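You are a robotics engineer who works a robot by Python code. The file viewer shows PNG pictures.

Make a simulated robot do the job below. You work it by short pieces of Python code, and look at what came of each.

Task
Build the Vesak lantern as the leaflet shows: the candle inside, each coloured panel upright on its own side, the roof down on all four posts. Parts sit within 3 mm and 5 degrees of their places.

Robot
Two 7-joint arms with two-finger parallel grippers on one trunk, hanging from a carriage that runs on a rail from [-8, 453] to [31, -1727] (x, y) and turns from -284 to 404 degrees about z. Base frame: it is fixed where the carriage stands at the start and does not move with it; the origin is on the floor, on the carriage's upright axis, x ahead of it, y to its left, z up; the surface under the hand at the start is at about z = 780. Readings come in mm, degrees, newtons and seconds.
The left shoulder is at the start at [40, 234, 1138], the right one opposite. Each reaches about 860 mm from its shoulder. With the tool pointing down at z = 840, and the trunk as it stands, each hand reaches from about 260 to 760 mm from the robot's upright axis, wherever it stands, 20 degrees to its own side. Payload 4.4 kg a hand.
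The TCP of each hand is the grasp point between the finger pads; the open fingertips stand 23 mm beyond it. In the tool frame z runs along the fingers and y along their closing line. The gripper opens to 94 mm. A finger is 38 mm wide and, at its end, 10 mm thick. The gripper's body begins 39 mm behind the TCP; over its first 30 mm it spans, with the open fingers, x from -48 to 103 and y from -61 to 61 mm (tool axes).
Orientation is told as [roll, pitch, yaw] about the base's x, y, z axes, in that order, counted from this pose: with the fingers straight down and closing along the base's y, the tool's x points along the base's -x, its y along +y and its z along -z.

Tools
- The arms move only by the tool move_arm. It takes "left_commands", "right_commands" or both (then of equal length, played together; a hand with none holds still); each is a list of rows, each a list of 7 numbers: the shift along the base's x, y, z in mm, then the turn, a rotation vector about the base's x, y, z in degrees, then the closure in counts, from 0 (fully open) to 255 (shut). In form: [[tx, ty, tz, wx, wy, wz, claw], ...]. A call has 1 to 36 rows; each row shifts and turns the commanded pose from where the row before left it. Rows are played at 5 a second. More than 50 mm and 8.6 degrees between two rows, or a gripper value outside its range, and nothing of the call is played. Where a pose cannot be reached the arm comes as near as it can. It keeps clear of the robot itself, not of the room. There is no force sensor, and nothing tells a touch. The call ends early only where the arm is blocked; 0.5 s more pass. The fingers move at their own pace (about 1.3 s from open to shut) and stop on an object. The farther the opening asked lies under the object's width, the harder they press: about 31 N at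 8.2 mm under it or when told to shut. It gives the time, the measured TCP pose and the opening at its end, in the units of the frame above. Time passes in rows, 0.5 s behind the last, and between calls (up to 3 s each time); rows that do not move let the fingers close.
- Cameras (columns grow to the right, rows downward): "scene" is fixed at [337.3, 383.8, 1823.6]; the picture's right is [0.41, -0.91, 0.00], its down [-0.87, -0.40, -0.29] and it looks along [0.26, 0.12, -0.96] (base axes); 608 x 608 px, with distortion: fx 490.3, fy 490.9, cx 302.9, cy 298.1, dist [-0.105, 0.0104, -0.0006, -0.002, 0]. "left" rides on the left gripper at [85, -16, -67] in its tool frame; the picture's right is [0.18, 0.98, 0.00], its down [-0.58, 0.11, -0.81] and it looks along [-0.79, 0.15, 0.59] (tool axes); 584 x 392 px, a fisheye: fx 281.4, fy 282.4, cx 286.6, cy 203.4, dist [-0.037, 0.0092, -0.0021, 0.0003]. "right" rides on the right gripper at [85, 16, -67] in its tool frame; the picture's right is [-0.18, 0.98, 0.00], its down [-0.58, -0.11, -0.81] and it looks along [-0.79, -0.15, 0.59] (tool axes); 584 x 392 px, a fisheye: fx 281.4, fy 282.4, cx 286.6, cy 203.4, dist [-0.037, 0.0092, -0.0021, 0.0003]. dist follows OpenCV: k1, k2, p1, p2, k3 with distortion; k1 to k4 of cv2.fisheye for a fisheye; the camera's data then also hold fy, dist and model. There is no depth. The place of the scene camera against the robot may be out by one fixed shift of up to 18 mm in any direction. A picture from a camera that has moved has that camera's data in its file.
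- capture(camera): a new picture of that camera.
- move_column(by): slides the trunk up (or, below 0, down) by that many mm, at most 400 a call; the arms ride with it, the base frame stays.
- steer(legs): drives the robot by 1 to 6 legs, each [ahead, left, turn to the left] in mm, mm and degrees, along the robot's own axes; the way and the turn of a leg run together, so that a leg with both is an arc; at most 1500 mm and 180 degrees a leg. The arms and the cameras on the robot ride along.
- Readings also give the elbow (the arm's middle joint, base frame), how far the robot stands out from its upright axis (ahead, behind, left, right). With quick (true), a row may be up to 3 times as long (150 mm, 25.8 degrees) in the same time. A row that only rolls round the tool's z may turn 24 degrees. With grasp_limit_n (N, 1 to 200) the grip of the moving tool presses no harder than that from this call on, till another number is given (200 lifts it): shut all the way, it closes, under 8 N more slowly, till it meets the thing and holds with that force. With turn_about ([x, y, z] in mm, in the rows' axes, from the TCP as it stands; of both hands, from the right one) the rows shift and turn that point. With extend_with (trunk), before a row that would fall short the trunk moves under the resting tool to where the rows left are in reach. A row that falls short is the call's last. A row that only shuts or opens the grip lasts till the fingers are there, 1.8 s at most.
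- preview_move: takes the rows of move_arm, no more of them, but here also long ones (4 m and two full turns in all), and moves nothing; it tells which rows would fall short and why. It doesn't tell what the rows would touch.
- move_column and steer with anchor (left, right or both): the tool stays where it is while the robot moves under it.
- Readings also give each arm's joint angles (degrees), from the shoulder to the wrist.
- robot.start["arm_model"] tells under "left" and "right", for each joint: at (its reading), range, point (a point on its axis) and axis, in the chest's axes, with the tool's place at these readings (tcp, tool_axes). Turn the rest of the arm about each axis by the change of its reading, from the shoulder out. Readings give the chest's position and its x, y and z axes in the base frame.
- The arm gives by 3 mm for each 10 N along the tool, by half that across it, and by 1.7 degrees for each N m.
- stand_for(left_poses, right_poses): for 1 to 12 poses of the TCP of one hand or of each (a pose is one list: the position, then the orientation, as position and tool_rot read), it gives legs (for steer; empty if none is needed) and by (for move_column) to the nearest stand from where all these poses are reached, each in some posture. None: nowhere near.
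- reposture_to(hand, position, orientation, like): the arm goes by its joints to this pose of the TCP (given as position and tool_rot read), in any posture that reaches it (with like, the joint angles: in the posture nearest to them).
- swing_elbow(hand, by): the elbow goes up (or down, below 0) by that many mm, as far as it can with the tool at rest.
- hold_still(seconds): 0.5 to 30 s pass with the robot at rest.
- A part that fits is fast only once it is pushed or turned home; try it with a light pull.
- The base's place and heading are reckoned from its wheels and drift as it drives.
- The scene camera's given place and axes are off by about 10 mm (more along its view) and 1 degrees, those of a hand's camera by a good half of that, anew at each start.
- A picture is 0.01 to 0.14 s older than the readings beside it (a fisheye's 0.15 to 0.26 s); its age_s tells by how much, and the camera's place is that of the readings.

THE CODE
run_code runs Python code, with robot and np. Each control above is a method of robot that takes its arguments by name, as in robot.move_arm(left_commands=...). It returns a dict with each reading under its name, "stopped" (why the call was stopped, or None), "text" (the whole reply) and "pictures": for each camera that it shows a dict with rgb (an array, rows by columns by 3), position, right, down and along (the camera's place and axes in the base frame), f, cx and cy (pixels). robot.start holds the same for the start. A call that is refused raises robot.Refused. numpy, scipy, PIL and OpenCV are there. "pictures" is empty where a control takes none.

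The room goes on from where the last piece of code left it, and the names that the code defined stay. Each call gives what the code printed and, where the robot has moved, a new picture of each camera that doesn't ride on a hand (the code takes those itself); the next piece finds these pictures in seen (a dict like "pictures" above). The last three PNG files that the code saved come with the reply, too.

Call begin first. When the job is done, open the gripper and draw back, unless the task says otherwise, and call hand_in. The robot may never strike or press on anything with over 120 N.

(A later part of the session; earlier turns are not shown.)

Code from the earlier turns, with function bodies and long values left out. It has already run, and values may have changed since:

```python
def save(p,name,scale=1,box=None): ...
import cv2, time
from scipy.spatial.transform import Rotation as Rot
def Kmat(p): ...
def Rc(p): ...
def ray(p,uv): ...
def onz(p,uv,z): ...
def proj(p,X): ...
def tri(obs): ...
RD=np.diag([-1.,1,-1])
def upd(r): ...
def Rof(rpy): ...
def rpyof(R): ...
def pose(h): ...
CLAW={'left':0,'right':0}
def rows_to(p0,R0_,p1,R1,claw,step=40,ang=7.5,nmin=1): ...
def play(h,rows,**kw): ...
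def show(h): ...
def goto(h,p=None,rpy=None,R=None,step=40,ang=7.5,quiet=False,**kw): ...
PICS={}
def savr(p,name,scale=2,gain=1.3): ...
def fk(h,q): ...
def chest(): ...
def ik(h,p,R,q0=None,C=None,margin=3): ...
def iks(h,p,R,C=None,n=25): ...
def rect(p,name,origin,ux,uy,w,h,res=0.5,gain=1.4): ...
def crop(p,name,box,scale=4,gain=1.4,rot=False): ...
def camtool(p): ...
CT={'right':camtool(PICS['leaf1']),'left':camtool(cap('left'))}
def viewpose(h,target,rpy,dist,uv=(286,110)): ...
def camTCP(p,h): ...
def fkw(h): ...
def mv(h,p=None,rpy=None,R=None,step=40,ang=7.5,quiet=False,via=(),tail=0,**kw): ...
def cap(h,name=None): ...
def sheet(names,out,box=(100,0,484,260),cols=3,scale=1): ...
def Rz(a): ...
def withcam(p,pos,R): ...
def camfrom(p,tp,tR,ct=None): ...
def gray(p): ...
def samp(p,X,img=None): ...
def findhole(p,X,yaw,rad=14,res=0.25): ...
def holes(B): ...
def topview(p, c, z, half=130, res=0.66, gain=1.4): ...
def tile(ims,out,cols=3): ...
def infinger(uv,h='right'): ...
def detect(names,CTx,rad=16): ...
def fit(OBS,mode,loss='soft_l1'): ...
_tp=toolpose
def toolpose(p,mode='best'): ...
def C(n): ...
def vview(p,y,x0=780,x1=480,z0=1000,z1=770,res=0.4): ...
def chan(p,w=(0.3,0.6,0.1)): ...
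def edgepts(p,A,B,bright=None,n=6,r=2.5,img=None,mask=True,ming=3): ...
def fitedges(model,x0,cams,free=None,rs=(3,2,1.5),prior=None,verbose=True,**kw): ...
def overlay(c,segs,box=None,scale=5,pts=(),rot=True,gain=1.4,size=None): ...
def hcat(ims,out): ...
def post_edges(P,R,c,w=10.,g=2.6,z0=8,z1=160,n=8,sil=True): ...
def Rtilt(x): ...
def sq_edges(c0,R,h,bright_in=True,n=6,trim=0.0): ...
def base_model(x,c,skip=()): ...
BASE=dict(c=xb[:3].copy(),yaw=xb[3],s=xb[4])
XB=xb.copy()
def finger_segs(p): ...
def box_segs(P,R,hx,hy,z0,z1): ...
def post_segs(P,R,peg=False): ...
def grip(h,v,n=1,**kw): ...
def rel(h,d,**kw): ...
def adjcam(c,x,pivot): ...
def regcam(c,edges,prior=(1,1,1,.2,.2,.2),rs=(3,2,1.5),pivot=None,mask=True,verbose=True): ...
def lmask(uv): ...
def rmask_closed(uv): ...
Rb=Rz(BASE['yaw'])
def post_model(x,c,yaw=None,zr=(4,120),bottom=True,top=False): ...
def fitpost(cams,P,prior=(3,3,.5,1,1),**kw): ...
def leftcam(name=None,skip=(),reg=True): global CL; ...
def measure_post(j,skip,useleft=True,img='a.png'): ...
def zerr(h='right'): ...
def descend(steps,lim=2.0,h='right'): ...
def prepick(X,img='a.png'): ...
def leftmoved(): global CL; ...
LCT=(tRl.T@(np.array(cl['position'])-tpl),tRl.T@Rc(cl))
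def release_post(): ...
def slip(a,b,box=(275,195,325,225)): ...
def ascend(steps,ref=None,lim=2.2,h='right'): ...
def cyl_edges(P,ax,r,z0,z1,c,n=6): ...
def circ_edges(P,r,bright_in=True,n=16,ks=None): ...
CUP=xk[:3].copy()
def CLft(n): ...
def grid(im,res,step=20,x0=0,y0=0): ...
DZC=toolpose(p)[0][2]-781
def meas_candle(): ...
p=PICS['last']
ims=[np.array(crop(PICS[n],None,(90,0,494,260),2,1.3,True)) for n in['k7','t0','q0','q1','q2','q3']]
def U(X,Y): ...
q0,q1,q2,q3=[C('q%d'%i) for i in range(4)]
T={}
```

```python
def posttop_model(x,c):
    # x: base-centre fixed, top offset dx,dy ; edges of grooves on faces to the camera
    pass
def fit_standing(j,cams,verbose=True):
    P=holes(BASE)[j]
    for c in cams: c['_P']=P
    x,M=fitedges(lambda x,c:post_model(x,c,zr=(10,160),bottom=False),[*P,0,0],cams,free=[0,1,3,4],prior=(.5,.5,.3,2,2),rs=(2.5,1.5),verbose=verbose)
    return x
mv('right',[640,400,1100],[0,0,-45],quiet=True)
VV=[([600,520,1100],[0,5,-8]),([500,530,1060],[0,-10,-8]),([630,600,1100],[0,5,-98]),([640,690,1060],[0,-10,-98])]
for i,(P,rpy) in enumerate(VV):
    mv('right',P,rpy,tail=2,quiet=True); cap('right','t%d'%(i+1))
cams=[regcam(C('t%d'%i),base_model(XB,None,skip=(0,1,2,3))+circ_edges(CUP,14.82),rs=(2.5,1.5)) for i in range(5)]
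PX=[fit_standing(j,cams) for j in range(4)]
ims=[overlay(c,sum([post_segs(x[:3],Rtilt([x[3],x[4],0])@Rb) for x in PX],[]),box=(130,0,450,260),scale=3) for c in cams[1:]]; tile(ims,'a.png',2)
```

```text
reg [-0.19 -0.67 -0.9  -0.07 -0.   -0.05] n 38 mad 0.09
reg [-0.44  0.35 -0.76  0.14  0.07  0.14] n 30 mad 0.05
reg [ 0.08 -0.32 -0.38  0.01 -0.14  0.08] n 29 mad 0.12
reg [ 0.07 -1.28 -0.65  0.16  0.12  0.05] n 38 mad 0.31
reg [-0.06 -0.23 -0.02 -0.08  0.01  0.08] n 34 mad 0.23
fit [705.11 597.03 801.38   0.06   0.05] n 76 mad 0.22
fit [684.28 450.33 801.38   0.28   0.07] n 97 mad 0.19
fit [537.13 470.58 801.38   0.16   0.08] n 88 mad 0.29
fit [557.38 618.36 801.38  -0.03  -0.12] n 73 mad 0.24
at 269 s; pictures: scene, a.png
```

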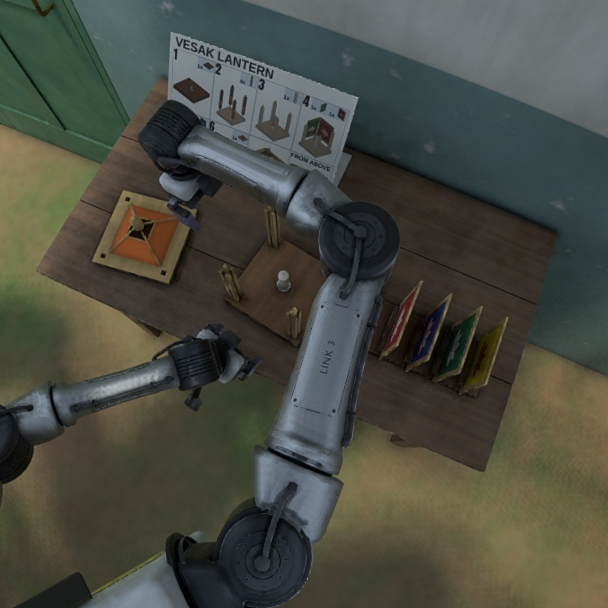

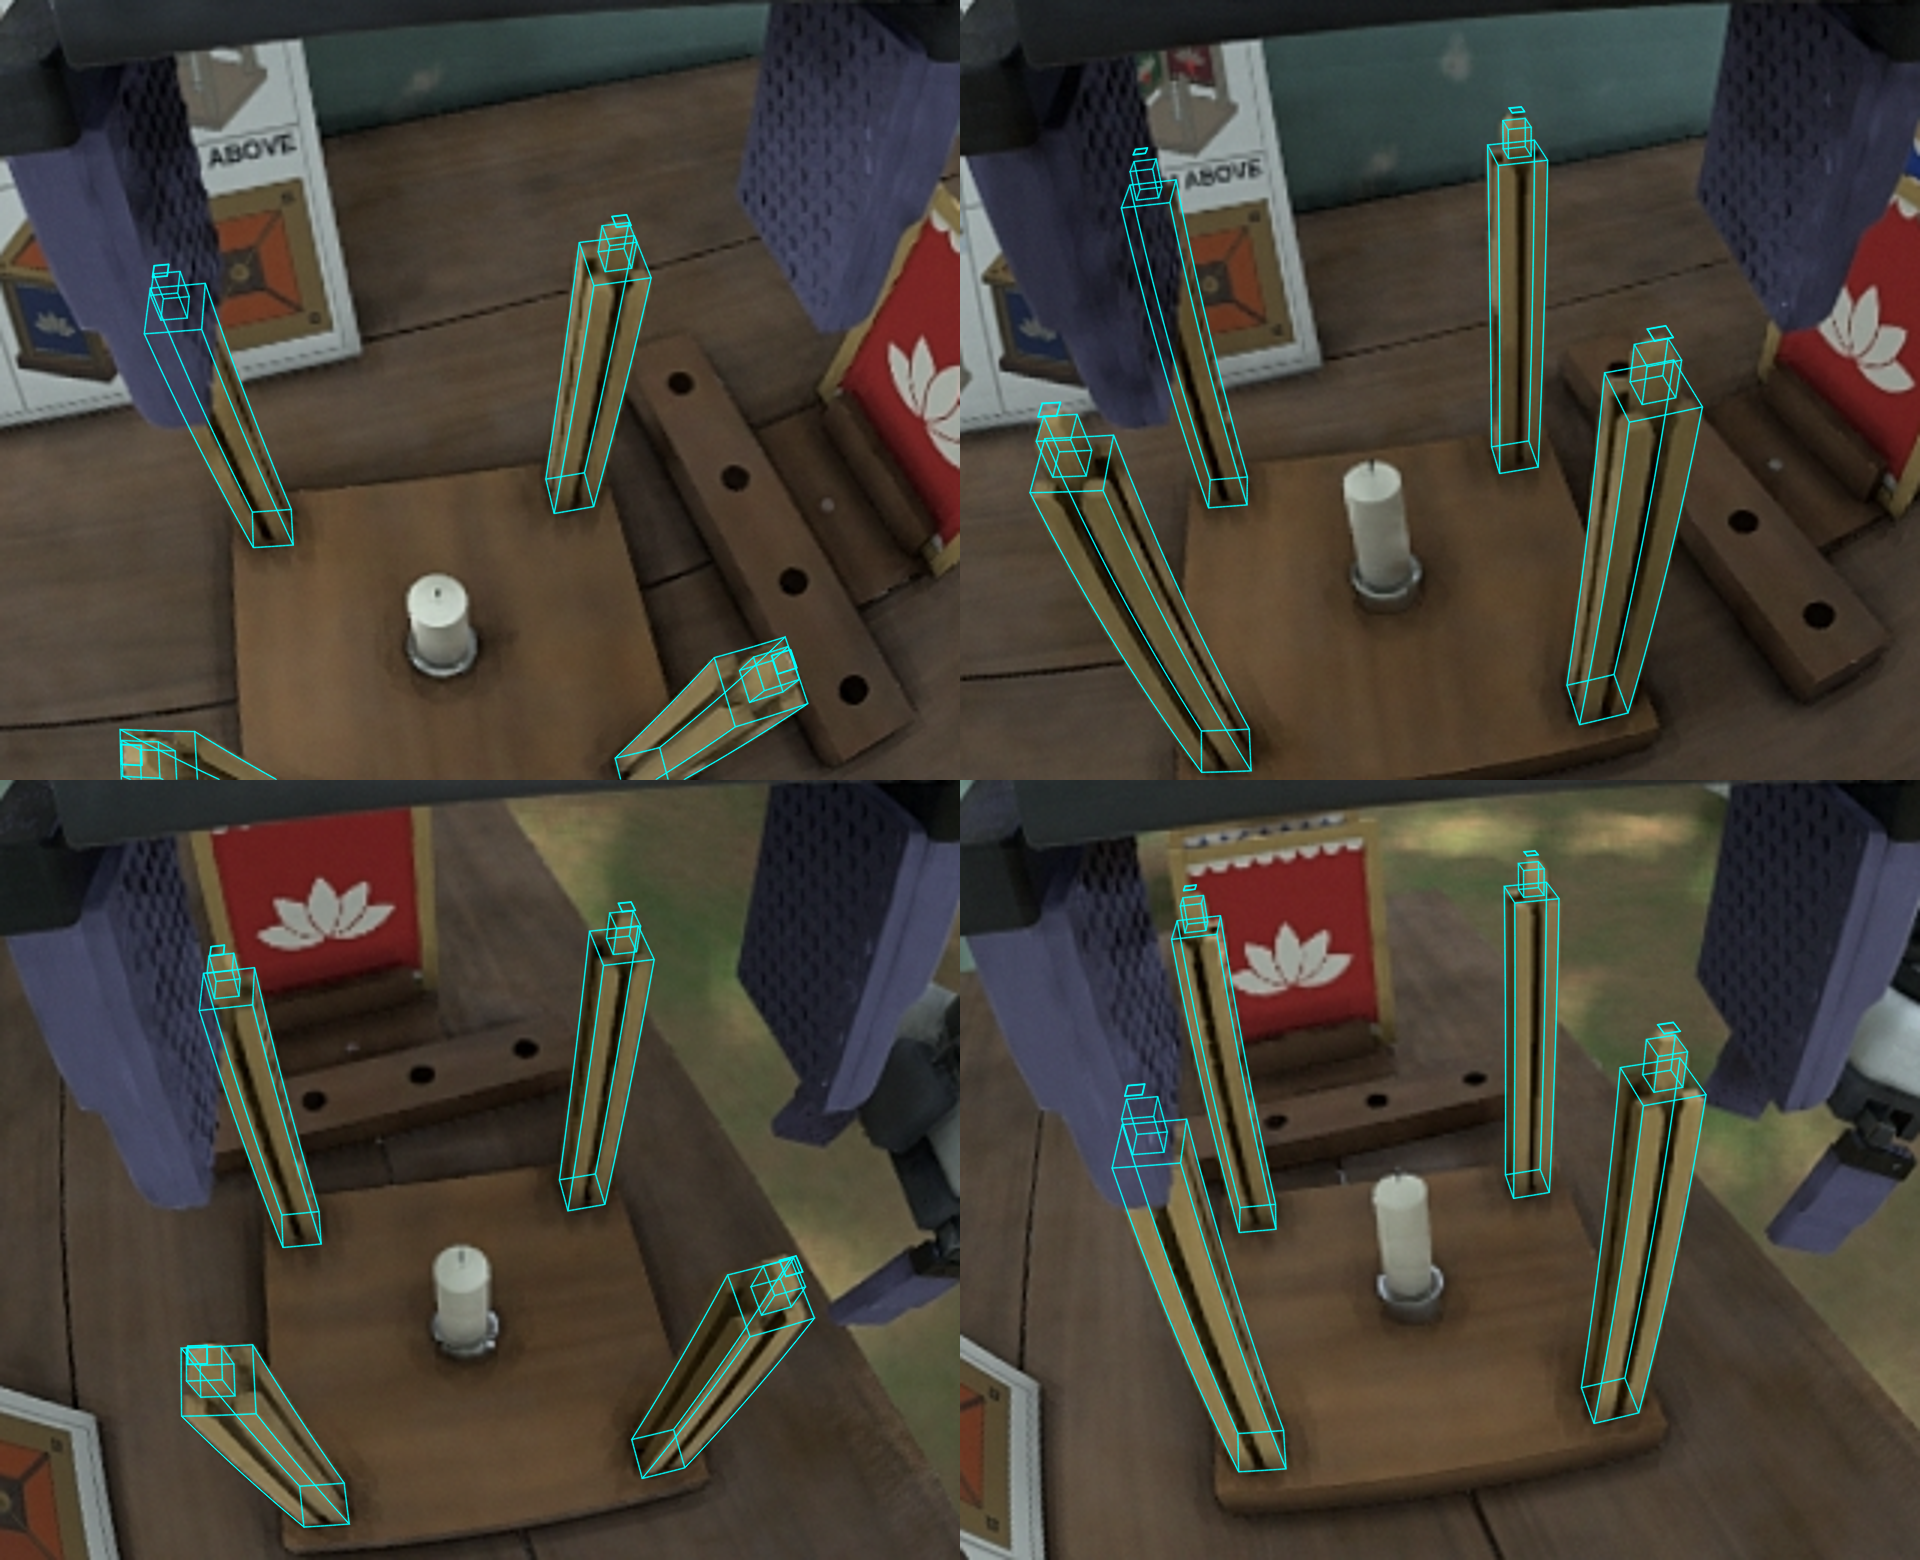

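```python
CLAW['right']=170
mv('right',[640,450,1080],[0,0,-45],quiet=True)
mv('right',[633.3,154.5,1060],[0,0,0.7],quiet=True)
mv('right',[633.3,154.5,1000],step=20,tail=2)
PW,PH,PT=68.25,167.5,1.9
def panel_segs(P,R):
    "P: centre of bottom edge; R x along the panel"
    return box_segs(P,R,PW,PT,0,PH)
p=cap('right','pg0'); c=C(p); print(toolpose(p)[0],rpyof(toolpose(p)[1]))
hcat([overlay(c,finger_segs(p)+panel_segs(np.array([633.3,155.6,787.3]),Rtilt([1.6,0,0.75])),box=(190,0,400,260),scale=5)],'a.png')
```

```text
right cmd [ 633.3  154.5 1000. ] [0.  0.  0.7] err [-0.5  0.4  0.6] [-0.09 -0.4   0.4 ] fkerr [-2.07  0.09  0.74] gap 31.0 elbz 1196.5
[ 632.67  154.6  1000.48] [-0.16 -0.28  0.97]
at 275 s; pictures: scene, a.png
```

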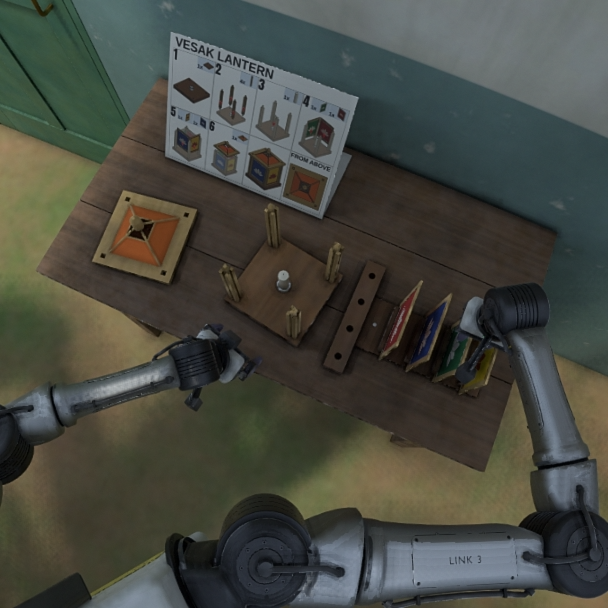

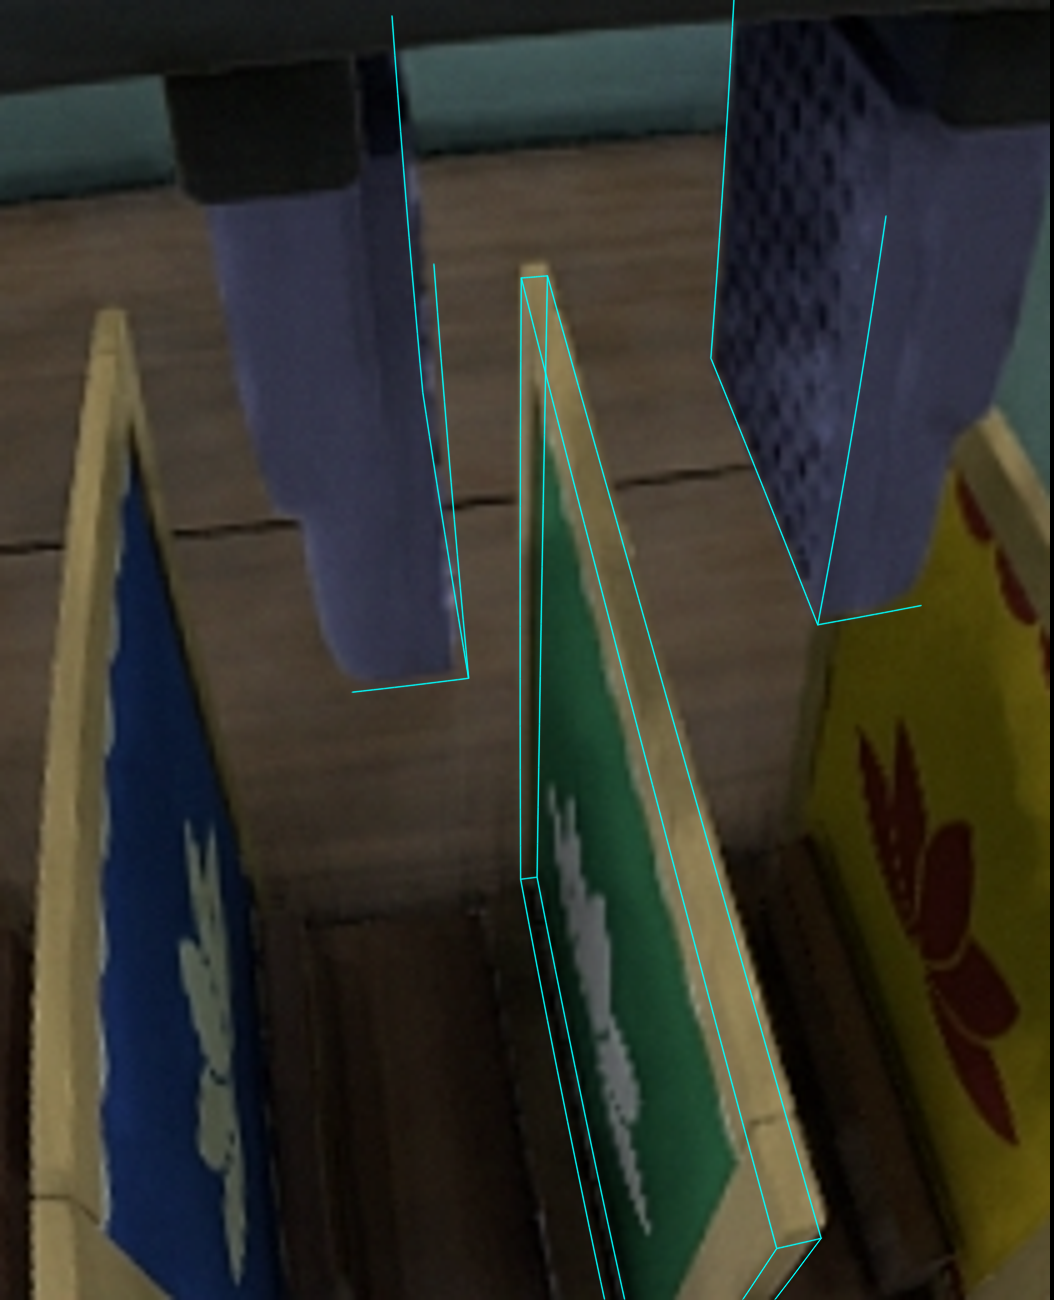

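```python
mv('right',[634.5,154.3,949.5],[0,0.2,0.4],step=15,tail=2)
cap('right','pg1')
grip('right',255,4); p=cap('right','pg2'); print(toolpose(p)[0],rpyof(toolpose(p)[1]))
ok=ascend([3,4,5,8,10])
cap('right','pg3')
hcat([np.array(crop(PICS[n],None,(190,0,350,260),3,1.4,True)) for n in ['pg1','pg2','pg3']],'a.png')
```

```text
right cmd [634.5 154.3 949.5] [0.  0.2 0.4] err [-0.2  0.5  1.2] [-0.3 -0.4 -0. ] fkerr [-0.91 -0.55  0.4 ] gap 31.0 elbz 1183.3
gap 3.3 err [-0.1  0.3  1.3] fkerr [-1.2   0.22  0.28]
[634.27 154.41 949.78] [0.15 0.02 0.48]
z 952.5 mean [-0.83  0.41 -0.09] fk [-0.19  0.48  0.46] gap 3.3 
z 956.5 mean [-0.37 -0.46  1.18] fk [-0.06 -0.04  0.75] gap 3.3 
z 961.5 mean [-0.6   0.52 -0.14] fk [-0.2  -0.1   0.18] gap 3.3 
z 969.5 mean [0.18 0.6  1.35] fk [ 0.47 -0.05  1.16] gap 3.3 
z 979.5 mean [-0.94  0.9  -0.8 ] fk [-0.8   0.53 -0.51] gap 3.3
at 281 s; pictures: scene, a.png
```

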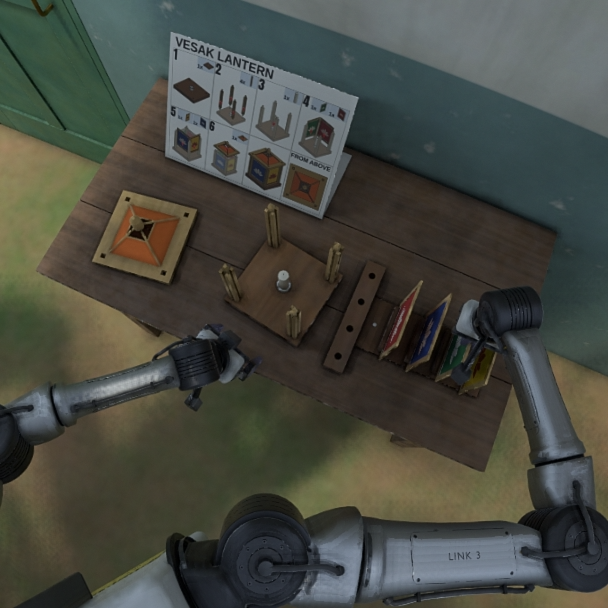

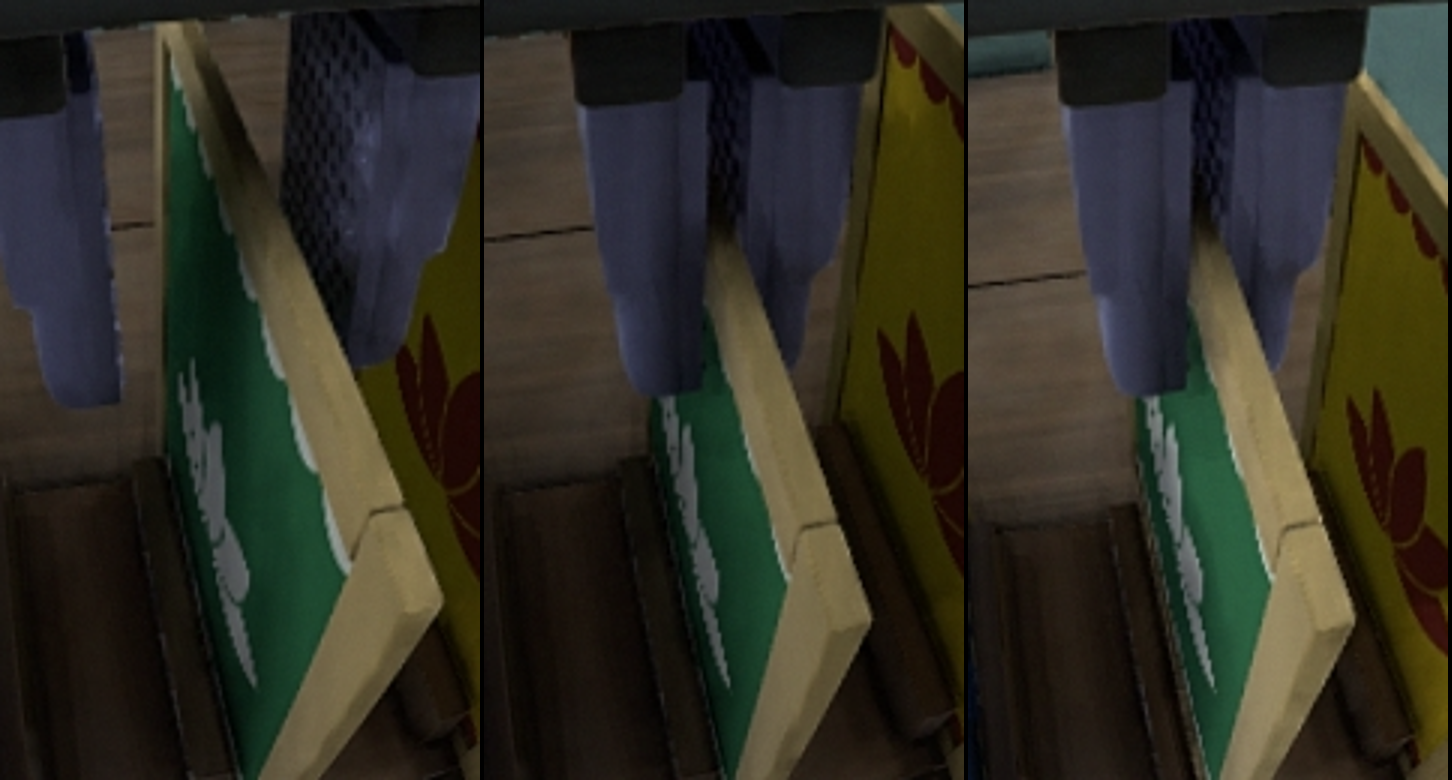

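```python
CT['left']=LCT
mv('right',[634.5,154.3,1185],step=30,quiet=True); show('right')
SIDE={'green':(BASE['c']+Rb@[0,74.6,0],-8.08),'red':(BASE['c']+Rb@[74.6,0,0],-98.08),'yellow':(BASE['c']+Rb@[0,-74.6,0],-8.08),'blue':(BASE['c']+Rb@[-74.6,0,0],-98.08)}
print(SIDE)
Pc,yw=SIDE['green']
mv('right',[Pc[0],Pc[1],1185],[0,0,yw],step=30,quiet=True); show('right')
Pl=viewpose('left',[631,608,975],[0,-25,-62],300,(270,160)); print(Pl,ik('left',Pl,Rof([0,-25,-62])))
```

```text
right [ 633.9  155.7 1186.4] [ 0.  -0.2  0.6] gap 3.3 q [  80.4  128.8  -69.9  104.2  -81.   100.6 -147.2] elb [ 351.3    6.8 1280.2]
{'green': (array([631.26, 607.93, 801.38]), -8.08), 'red': (array([694.62, 523.58, 801.38]), -98.08), 'yellow': (array([610.27, 460.21, 801.38]), -8.08), 'blue': (array([546.91, 544.56, 801.38]), -98.08)}
right [ 630.   608.3 1187.8] [-0.1 -0.3 -8. ] gap 3.3 q [ 84.2  67.1 -64.   98.5 -89.5 110.9 -85.2] elb [ 582.1  306.8 1231.9]
[ 532.67  758.91 1051.95] (array([ 85.42, -20.  , -90.02,  39.88, 107.3 , -69.38, -61.28]), np.float64(25.085381798902784), array([ 140.16,  807.85, 1211.8 ]))
at 287 s; pictures: scene
```

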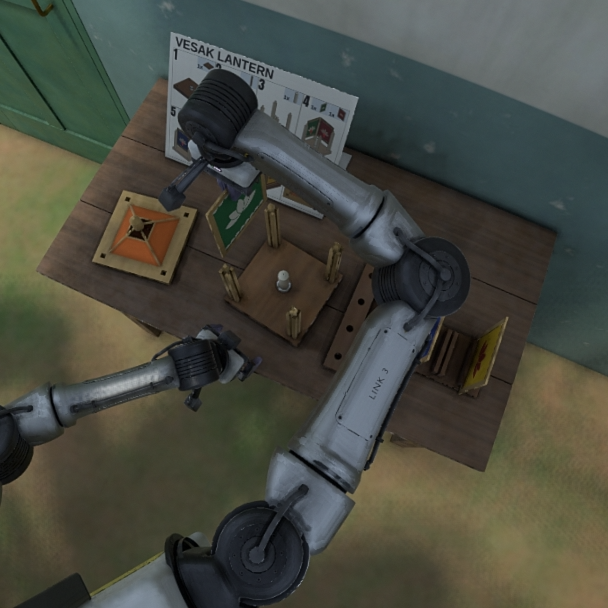

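```python
for yw_ in [-30,-40,-50,-60]:
  for pt in [-30,-42]:
    Pl=viewpose('left',[620,608,985],[0,pt,yw_],290,(270,170)); q,e,el=ik('left',Pl,Rof([0,pt,yw_]),margin=4); print(yw_,pt,Pl,Pl+Rof([0,pt,yw_])@LCT[0],q,round(e,1))
```

```text
-30 -30 [ 457.52  682.76 1033.56] [ 363.68  727.99 1048.28] [ 79.    -8.54 -87.67  78.65  78.12 -61.68   0.85] 0.0
-30 -42 [452.14 685.86 995.47] [357.62 731.48 988.27] [ 74.19  -3.42 -91.3   82.92  73.63 -45.75   1.09] 0.0
-40 -30 [ 472.97  709.84 1033.56] [ 388.41  770.67 1048.28] [ 76.54 -10.15 -82.51  68.92  84.03 -65.83 -20.22] 0.0
-40 -42 [468.21 713.83 995.47] [383.05 775.17 988.27] [ 69.09  -5.45 -81.67  72.14  83.93 -54.03 -25.73] 0.0
-50 -30 [ 492.88  733.83 1033.56] [ 420.18  808.42 1048.28] [ 75.42 -14.86 -77.06  54.75  88.14 -71.86 -41.27] 0.0
-50 -42 [488.9  738.58 995.47] [415.68 813.78 988.27] [ 67.3  -11.25 -73.25  56.51  90.09 -64.15 -48.8 ] 0.0
-60 -30 [ 516.67  753.99 1033.56] [ 458.02  840.07 1048.28] [ 82.95 -19.   -90.02  40.47 109.88 -68.33 -61.64] 10.7
-60 -42 [513.56 759.36 995.47] [454.52 846.13 988.27] [ 77.43 -19.   -90.01  33.99 120.25 -65.04 -73.86] 4.9
at 287 s; pictures: none, as the robot has not moved
```

```python
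mv('left',[410,640,960],[0,-28,-25],quiet=True)
mv('left',[478,745,1040],[0,-28,-50],tail=2)
DZP=162.5
mv('right',[Pc[0]+0.5,Pc[1],1166],step=10,tail=2)
p=cap('right','pg4'); pl=cap('left','pgl4')
tp,tR=toolpose(p); Pp=tp+tR@[0,0,DZP]; Rp=tR@RD
segs=sum([post_segs(x[:3],Rtilt([x[3],x[4],0])@Rb) for x in PX],[])+panel_segs(Pp,Rp)+[e[:2] for e in base_model(XB,None,(0,1,2,3))]
hcat([overlay(C(p),segs,box=(200,0,360,260),scale=4),overlay(C(pl),segs,box=(130,0,420,260),scale=4)],'a.png')
```

```text
left cmd [ 478.  745. 1040.] [ -0. -28. -50.] err [ 0.  -2.3  1.3] [ 0.17 -0.2   0.14] fkerr [ 1.14 -1.88  1.92] gap 94.1 elbz 1187.7
right cmd [ 631.76  607.93 1166.  ] [ 0.    0.   -8.08] err [-1.36  1.87  1.6 ] [-0.04 -0.3   0.08] fkerr [-0.51  1.43  1.01] gap 3.3 elbz 1229.0
Traceback (most recent call last):
  File "code66", line 8, in <module>
    segs=sum([post_segs(x[:3],Rtilt([x[3],x[4],0])@Rb) for x in PX],[])+panel_segs(Pp,Rp)+[e[:2] for e in base_model(XB,None,(0,1,2,3))]
                                                                                           ~^^^^
TypeError: 'NoneType' object is not subscriptable
at 290 s; pictures: scene
```

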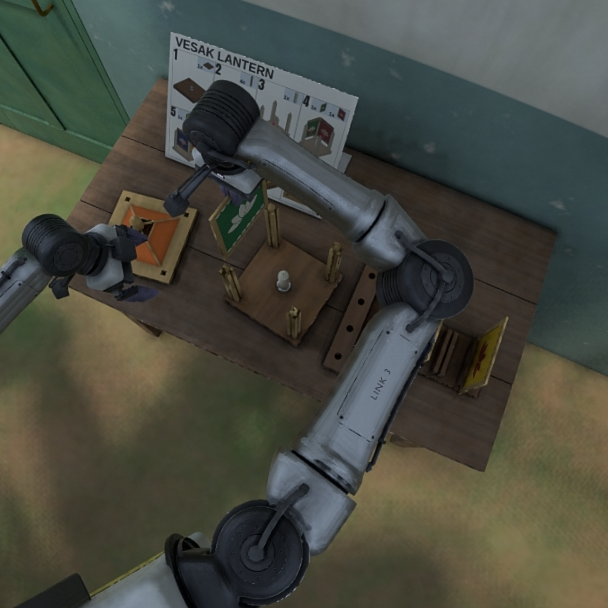

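```python
def static_segs(): return sum([post_segs(x[:3],Rtilt([x[3],x[4],0])@Rb) for x in PX],[])+[e[:2] for e in base_model(XB,None,(0,1,2,3)) if e]
segs=static_segs()+panel_segs(Pp,Rp)
hcat([overlay(C(p),segs,box=(200,0,360,260),scale=4),overlay(C(pl),segs,box=(130,0,420,260),scale=4)],'a.png')
hcat([overlay(C(p),[],box=(200,0,360,260),scale=4),overlay(C(pl),[],box=(130,0,420,260),scale=4)],'b.png')
```

```text
at 290 s; pictures: a.png, b.png
```

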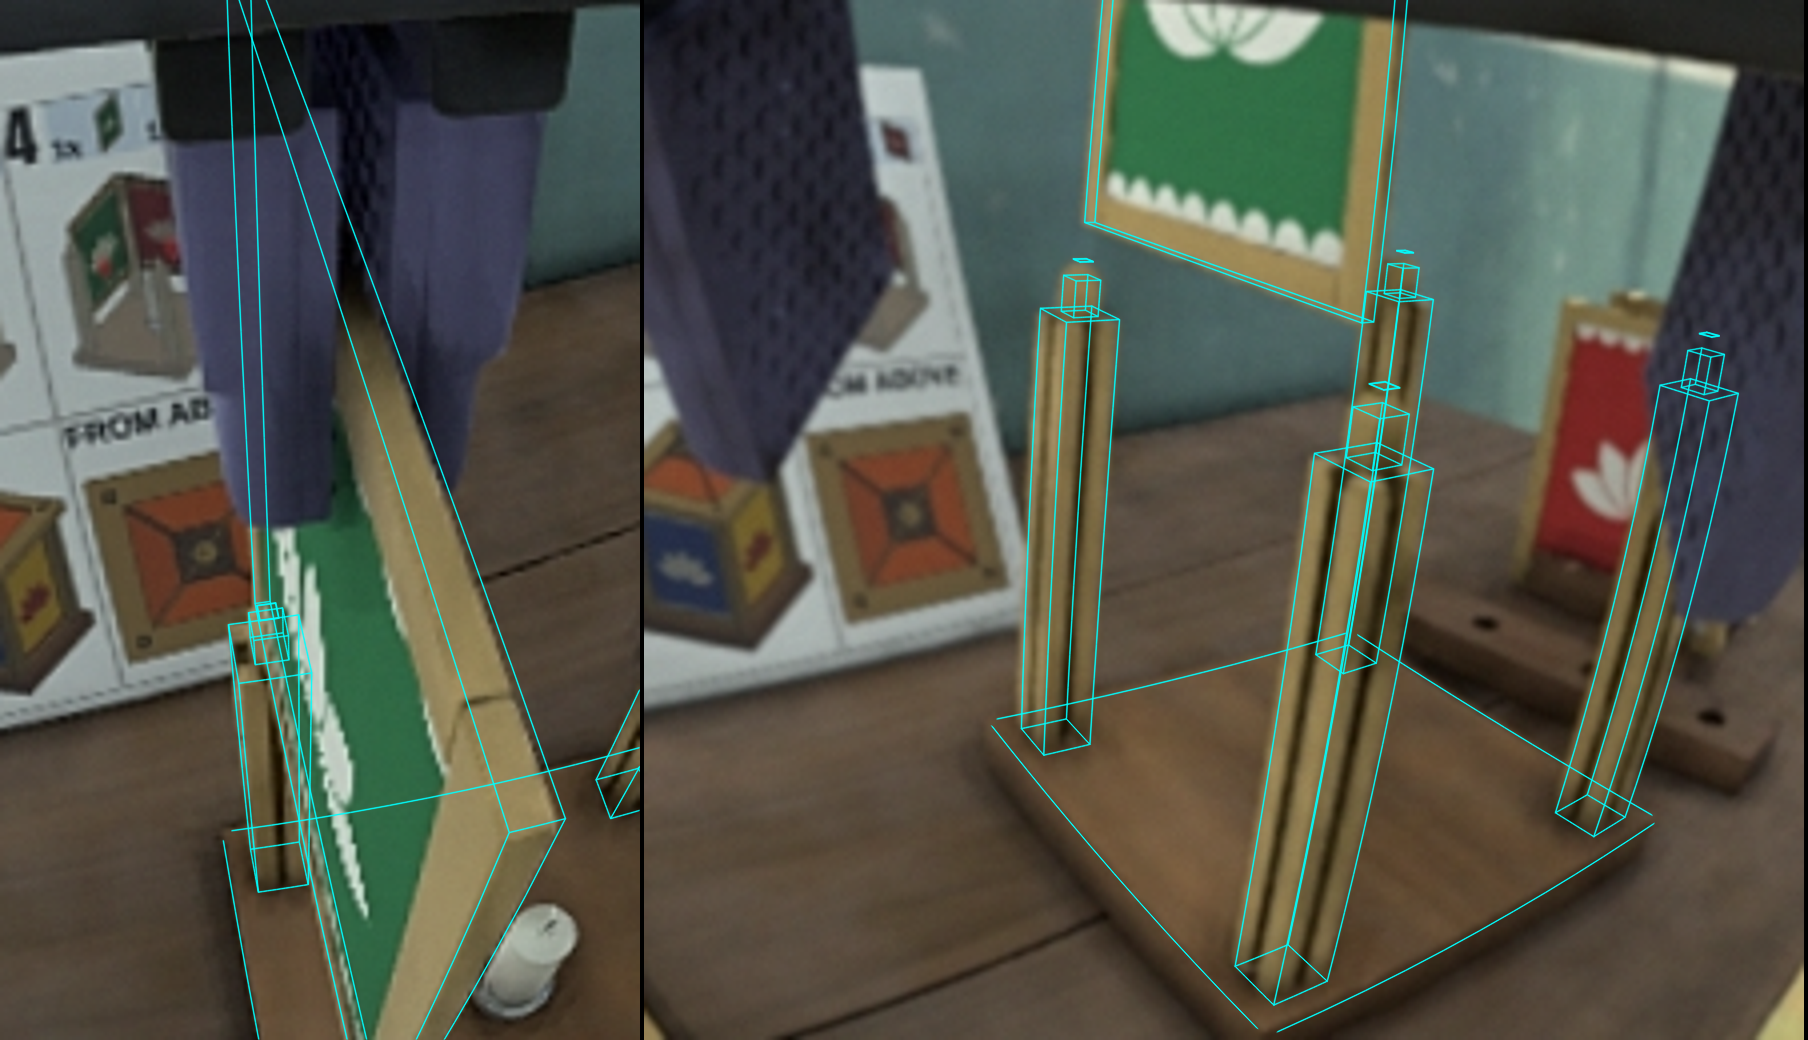

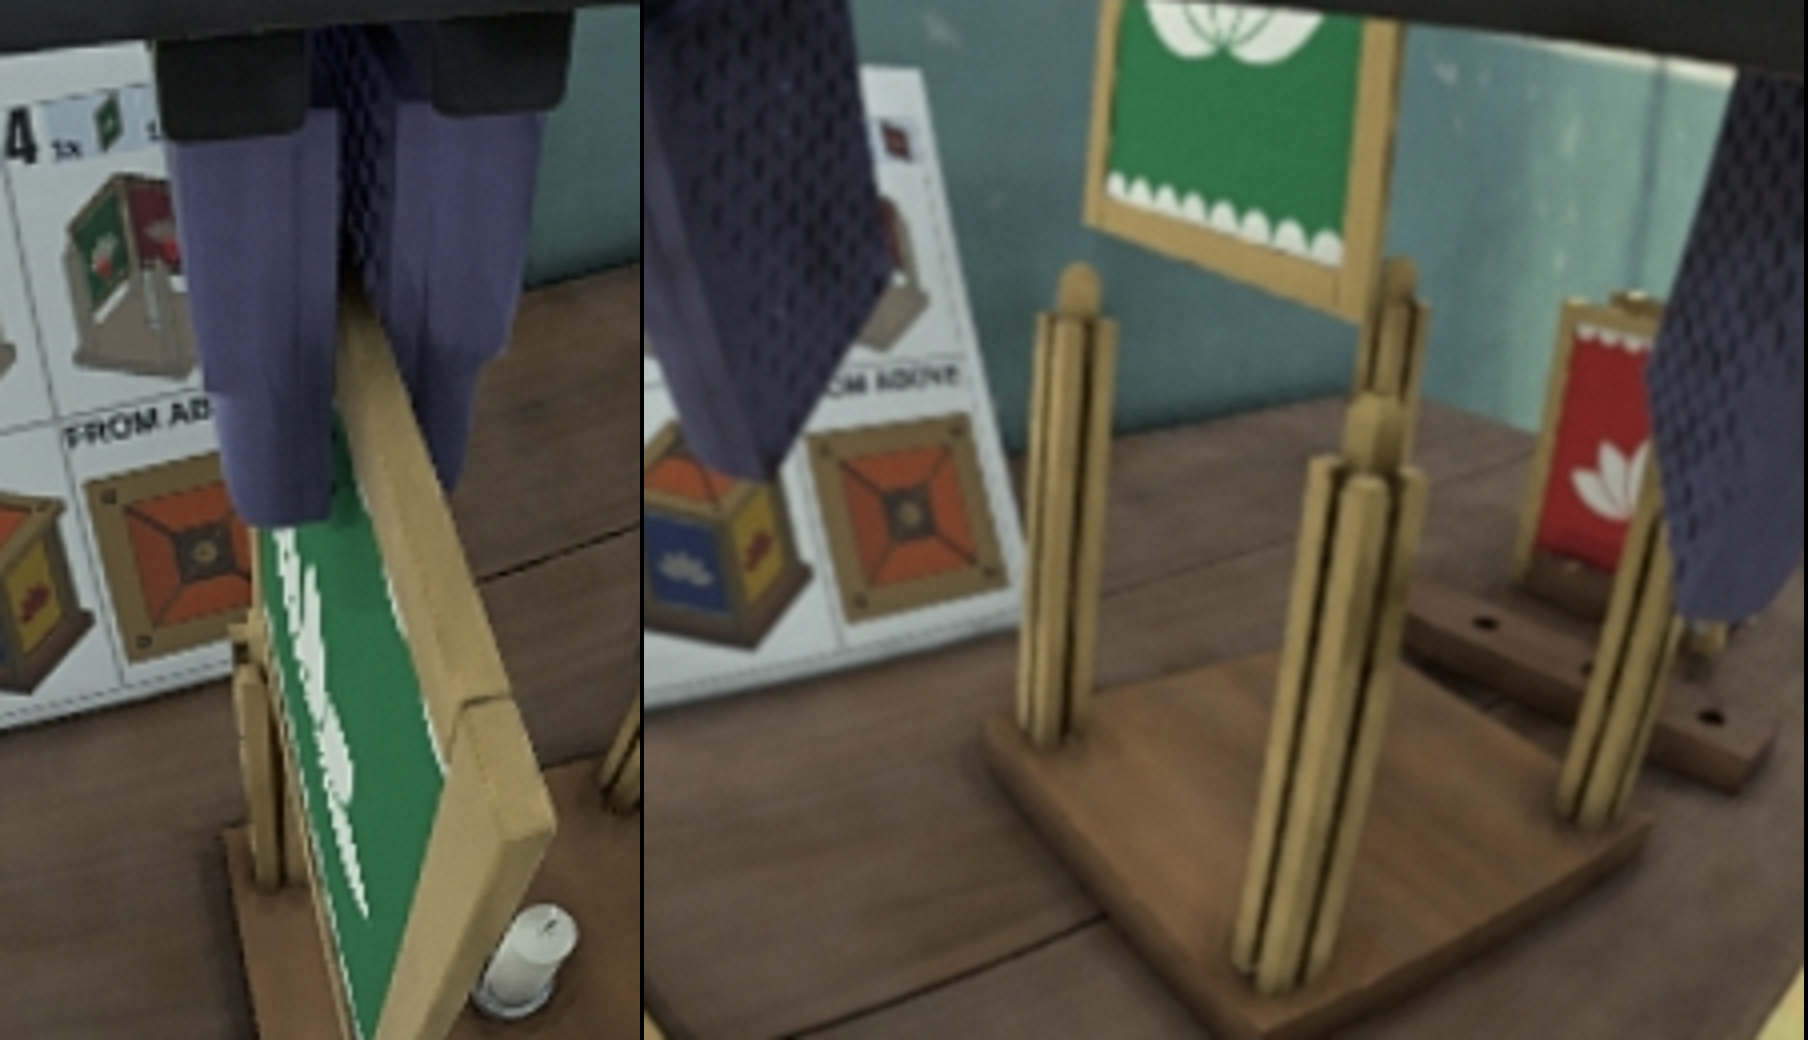

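```python
def hit(o,X,box,m=0.):
    P,R,lo,hi=box; a=R.T@(o-P); b=(np.atleast_2d(X)-P)@R; d=b-a; d=np.where(abs(d)<1e-9,1e-9,d)
    t1=(np.array(lo)-m-a)/d; t2=(np.array(hi)+m-a)/d
    tn=np.minimum(t1,t2).max(1); tf=np.maximum(t1,t2).min(1)
    return (tn<tf)&(tf>0)&(tn<1)
def handboxes(c):
    t,Rt=CT[c['cam']]; R=Rc(c)@Rt.T; P=np.array(c['position'])-R@t; g=c['gap']/2
    if c['cam']=='left': P=P+R@np.array([0,0,0.])
    return [(P,R,(-21,g,-40),(21,g+14,23)),(P,R,(-21,-g-14,-40),(21,-g,23)),(P,R,(-28,-48,-100),(28,48,-37))]
def postR(j): x=PX[j]; return Rtilt([x[3],x[4],0])@Rb
def postbox(j): return (PX[j][:3],postR(j),(-10,-10,0),(10,10,190))
CANDBOX=(np.array([*CUP[:2],801.]),np.eye(3),(-13,-13,0),(13,13,88))
PLACED={}
def panelbox(P,R): return (P,R,(-PW,-PT,0),(PW,PT,PH))
def split(c,E_,boxes,m=2.5,hm=None):
    out=[]; o=np.array(c['position']); hb=handboxes(c); hm=hm or (5 if c['cam']=='left' else 2)
    for e in E_:
        if e is None: continue
        for k in range(e[3]):
            A=e[0]+(e[1]-e[0])*k/e[3];B=e[0]+(e[1]-e[0])*(k+1)/e[3]; X=np.array([A,(A+B)/2,B]); uv=proj(c,X)
            if (uv[:,1]<4).any() or (uv[:,1]>250).any() or (np.hypot(uv[:,0]-290,uv[:,1]-200)>280).any(): continue
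            if any(hit(o,X,b,m).any() for b in boxes) or any(hit(o,X,b,hm).any() for b in hb): continue
            out.append((A,B,e[2],1))
    return out
def static_edges(c,extra=()):
    E_=[]; allb={j:postbox(j) for j in range(4)}; oth=[CANDBOX]+list(extra)+[panelbox(*v) for v in PLACED.values()]
    o=np.array(c['position'])
    for j in range(4):
        P=PX[j][:3];R=postR(j); v=R.T@(o-P); L=[]
        for k in range(4):
            nrm=Rz(90*k)[:,0]; t=Rz(90*k)[:,1]; fac=(v@nrm-10)/np.hypot(v[0],v[1])
            used=any(np.linalg.norm((pv[0]-P)[:2]-(R@nrm)[:2]*74.6)<10 for pv in PLACED.values())
            if fac>0.55 and not used:
                for sg in(1,-1):
                    a=nrm*10+t*2.45*sg; L.append((P+R@(a+[0,0,10]),P+R@(a+[0,0,162]),R@t*sg,8))
        E_+=split(c,L,[b for i,b in allb.items() if i!=j]+oth)
    E_+=split(c,base_model(XB,None,(0,1,2,3)),list(allb.values())+oth)
    return E_
def regscene(p,extra=(),verbose=True):
    c=C(p); pr=(1,1,1,.2,.2,.2) if c['cam']=='right' else (3,3,3,.4,.4,.4)
    for rs in[(3.5,),(2,1.5)]:
        c=regcam(c,static_edges(c,extra),prior=pr,rs=rs,mask=False,verbose=verbose and len(rs)==2)
    return c
FW=10.
def panel_edges(P,R,c,v,W=None,Hh=None,fw=None):
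    W=W or PW;Hh=Hh or PH;fw=fw or FW
    s=np.sign(v[1]); X=lambda a,b,z:P+R@np.array([a,b,z]); E_=[]
    for sg in(1,-1):
        vis=v[0]*sg>W   # end face visible
        E_.append((X(sg*W,(-s if vis else s)*PT,4),X(sg*W,(-s if vis else s)*PT,Hh-4),None,8))
        if abs(v[1])>0.4*abs(v[0]):
            b=s*PT if v[0]*sg>W-fw else s*0.3
            E_.append((X(sg*(W-fw),b,22),X(sg*(W-fw),b,Hh-22),R[:,0]*sg,6))
    E_.append((X(-W+4,s*PT,0),X(W-4,s*PT,0),None,8))
    E_.append((X(-W+3,-s*PT,Hh),X(W-3,-s*PT,Hh),None,10))
    return E_
def fit_panel(cams,P0,R0_,free=(0,1,2,3,4,5),prior=(2,2,1,.4,.4,.4,1,1,1),dims=None,held=True):
    un=lambda x:(P0+x[:3],R0_@Rtilt(x[3:6]))
    info={}
    for c in cams:
        v=R0_.T@(np.array(c['position'])-P0); E_=panel_edges(P0,R0_,c,v); keep=[]
        bx=[postbox(j) for j in range(4)]+[CANDBOX]+[panelbox(*v_) for v_ in PLACED.values()]
        for ei,e in enumerate(E_):
            for k in range(e[3]):
                A=e[0]+(e[1]-e[0])*k/e[3];B=e[0]+(e[1]-e[0])*(k+1)/e[3]
                if split(c,[(A,B,None,1)],bx,m=1.5): keep.append((ei,k))
        info[id(c)]=(v,keep)
    def model(x,c):
        v,keep=info[id(c)]; E_=panel_edges(*un(x),c,v,PW+x[6],PH+x[7],FW+x[8])
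        return [(E_[i][0]+(E_[i][1]-E_[i][0])*k/E_[i][3],E_[i][0]+(E_[i][1]-E_[i][0])*(k+1)/E_[i][3],E_[i][2],1) for i,k in keep]
    x,M=fitedges(model,np.zeros(9),cams,free=free,prior=prior,rs=(3,2,1.5),mask=False)
    return (*un(x),x,M)
ex=[panelbox(Pp,Rp)]
cr=regscene(p,ex); cl=regscene(pl,ex)
P1,R1,x,M=fit_panel([cr,cl],Pp,Rp,free=range(9))
def report(P1,R1,side):
    a,b={'green':(0,3),'red':(1,0),'yellow':(1,2),'blue':(2,3)}[side]; z=np.clip(P1[2]-801.38,0,172)
    A=PX[a][:3]+postR(a)@[0,0,z];B=PX[b][:3]+postR(b)@[0,0,z]; u=(A-B)/np.linalg.norm(A-B); n=np.cross([0,0,1],u); d=P1-(A+B)/2
    Rt_=np.c_[u,n,[0,0,1]]; ang=Rot.from_matrix(R1@Rt_.T).as_rotvec(degrees=True)
    print('bottom z %.1f along %.2f across %.2f'%(P1[2],d@u,d@n),'rot(along,across,z)',Rt_.T@ang); return d[:2],ang
report(P1,R1,'green')
segs=static_segs()+panel_segs(P1,R1)
hcat([overlay(cr,segs,box=(200,0,360,260),scale=4,pts=[m[3] for m in M if m[0]==0]),overlay(cl,segs,box=(200,120,340,260),scale=7,pts=[m[3] for m in M if m[0]==1])],'a.png')
```

```text
reg [-0.14 -0.16 -0.15  0.02 -0.03  0.  ] n 50 mad 0.05
reg [-0.11  0.12 -0.59 -0.06 -0.04  0.01] n 73 mad 0.15
fit [-0.52  0.63 -2.31  0.32 -0.03 -0.1   0.16  0.06  0.  ] n 19 mad 0.07
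bottom z 1002.6 along -0.33 across 2.15 rot(along,across,z) [ 0.32 -0.28  0.23]
at 290 s; pictures: a.png
```

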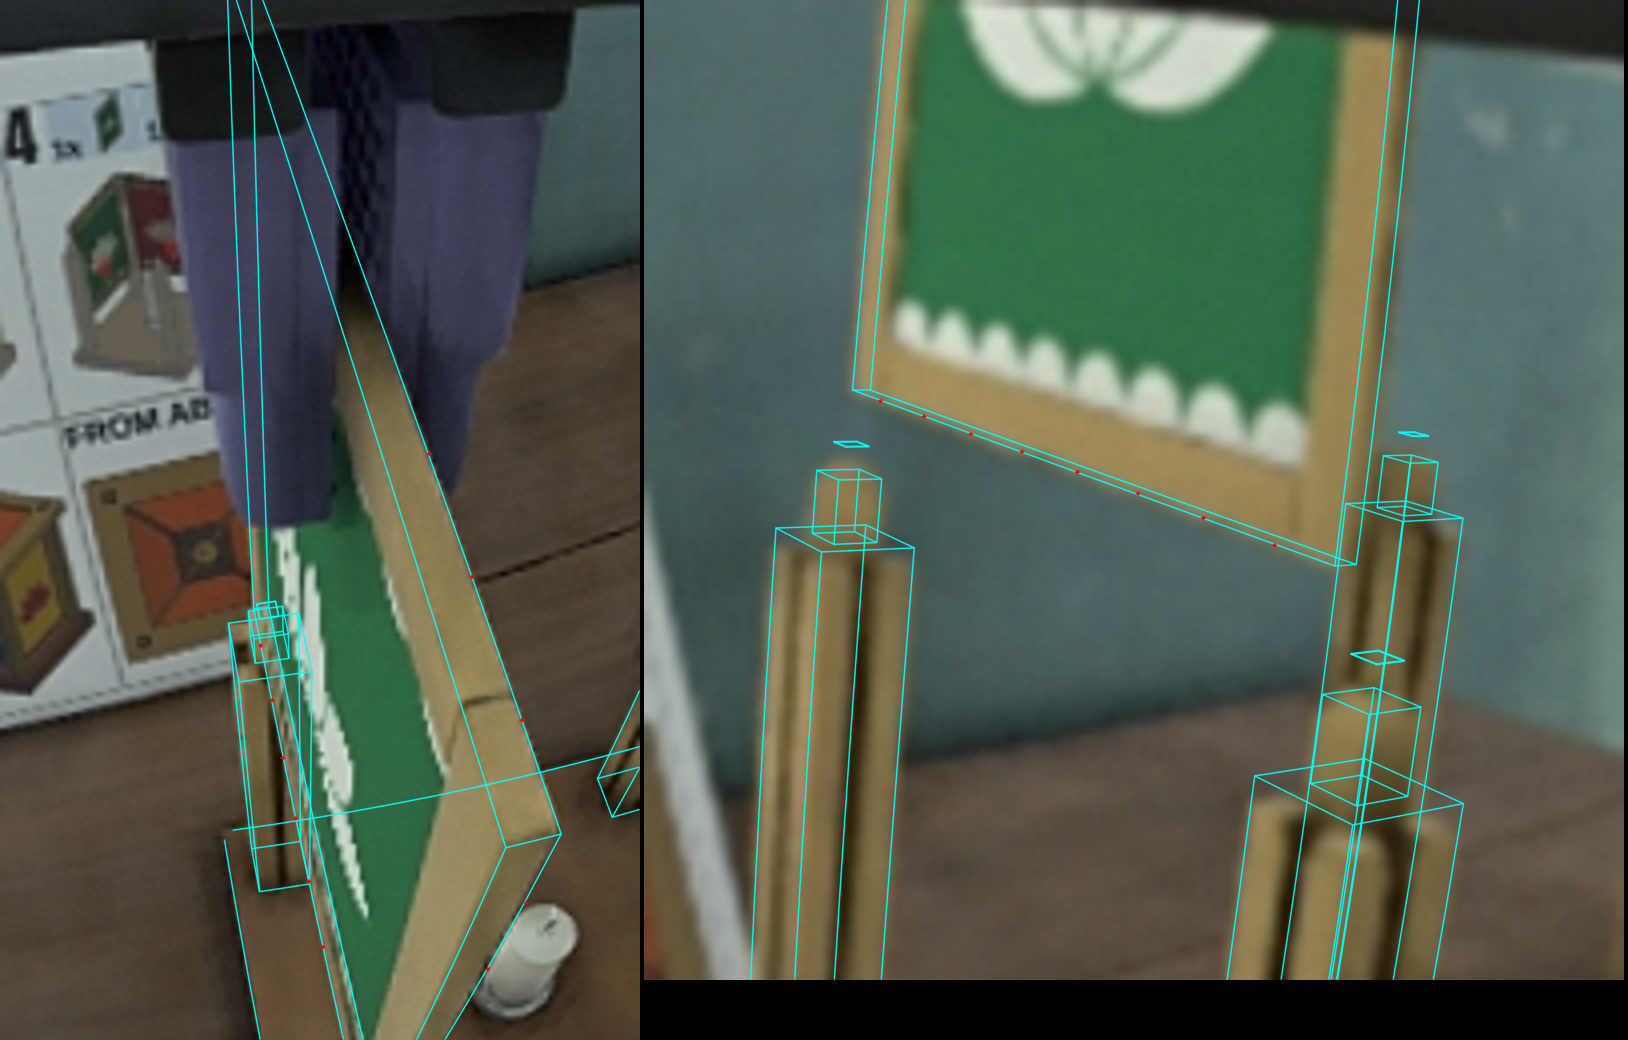

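```python
LM=np.zeros((392,584),np.uint8)
for poly in [[(275,215),(322,210),(340,335),(295,485),(130,470),(160,400),(225,280)],[(778,280),(810,290),(915,490),(915,545),(738,530),(716,380)],[(130,460),(295,485),(600,520),(915,535),(915,784),(130,784)]]:
    cv2.fillPoly(LM,[(np.array(poly)/2).astype(np.int32)],1)
LM=cv2.dilate(LM,np.ones((9,9),np.uint8))
def split(c,E_,boxes,m=2.5):
    out=[]; o=np.array(c['position']); hb=handboxes(c) if c['cam']=='right' else []
    for e in E_:
        if e is None: continue
        for k in range(e[3]):
            A=e[0]+(e[1]-e[0])*k/e[3];B=e[0]+(e[1]-e[0])*(k+1)/e[3]; X=np.array([A,(A+B)/2,B]); uv=proj(c,X)
            if (uv[:,1]<4).any() or (uv[:,1]>258).any() or (np.hypot(uv[:,0]-290,uv[:,1]-200)>280).any(): continue
            if c['cam']=='left' and LM[uv[:,1].astype(int),uv[:,0].astype(int)].any(): continue
            if any(hit(o,X,b,m).any() for b in boxes) or any(hit(o,X,b,1.5).any() for b in hb): continue
            out.append((A,B,e[2],1))
    return out
_se=static_edges
def static_edges(c,extra=()):
    E_=_se(c,extra)
    if c['cam']=='left':
        o=np.array(c['position'])
        for j in range(4):
            P=PX[j][:3]+postR(j)@[0,0,189.5]; v=P-o; v[2]=0; v/=np.linalg.norm(v); t=np.cross([0,0,1],v)
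            s=1 if o[2]>P[2] else -1
            E_+=split(c,[(P+v*2*s-t*1.2,P+v*2*s+t*1.2,None,1)]*3,[postbox(i) for i in range(4) if i!=j]+list(extra),m=1)
    return E_
cl=regscene(pl,ex)
P1,R1,x,M=fit_panel([cr,cl],Pp,Rp,free=range(9),prior=(2,2,.4,.3,.3,.3,1,1,1)); report(P1,R1,'green')
segs=static_segs()+panel_segs(P1,R1)
hcat([overlay(cr,segs,box=(200,0,360,260),scale=4,pts=[m[3] for m in M if m[0]==0]),overlay(cl,segs,box=(200,120,340,260),scale=7,pts=[m[3] for m in M if m[0]==1])],'a.png')
```

```text
reg [-0.01 -0.17  0.29  0.04  0.04  0.03] n 84 mad 0.19
fit [-0.26  0.91  1.92  0.73 -0.01 -0.03 -1.44 -6.99 -2.33] n 28 mad 0.1
bottom z 1006.9 along -0.11 across 2.47 rot(along,across,z) [ 0.74 -0.26  0.3 ]
at 290 s; pictures: a.png
```

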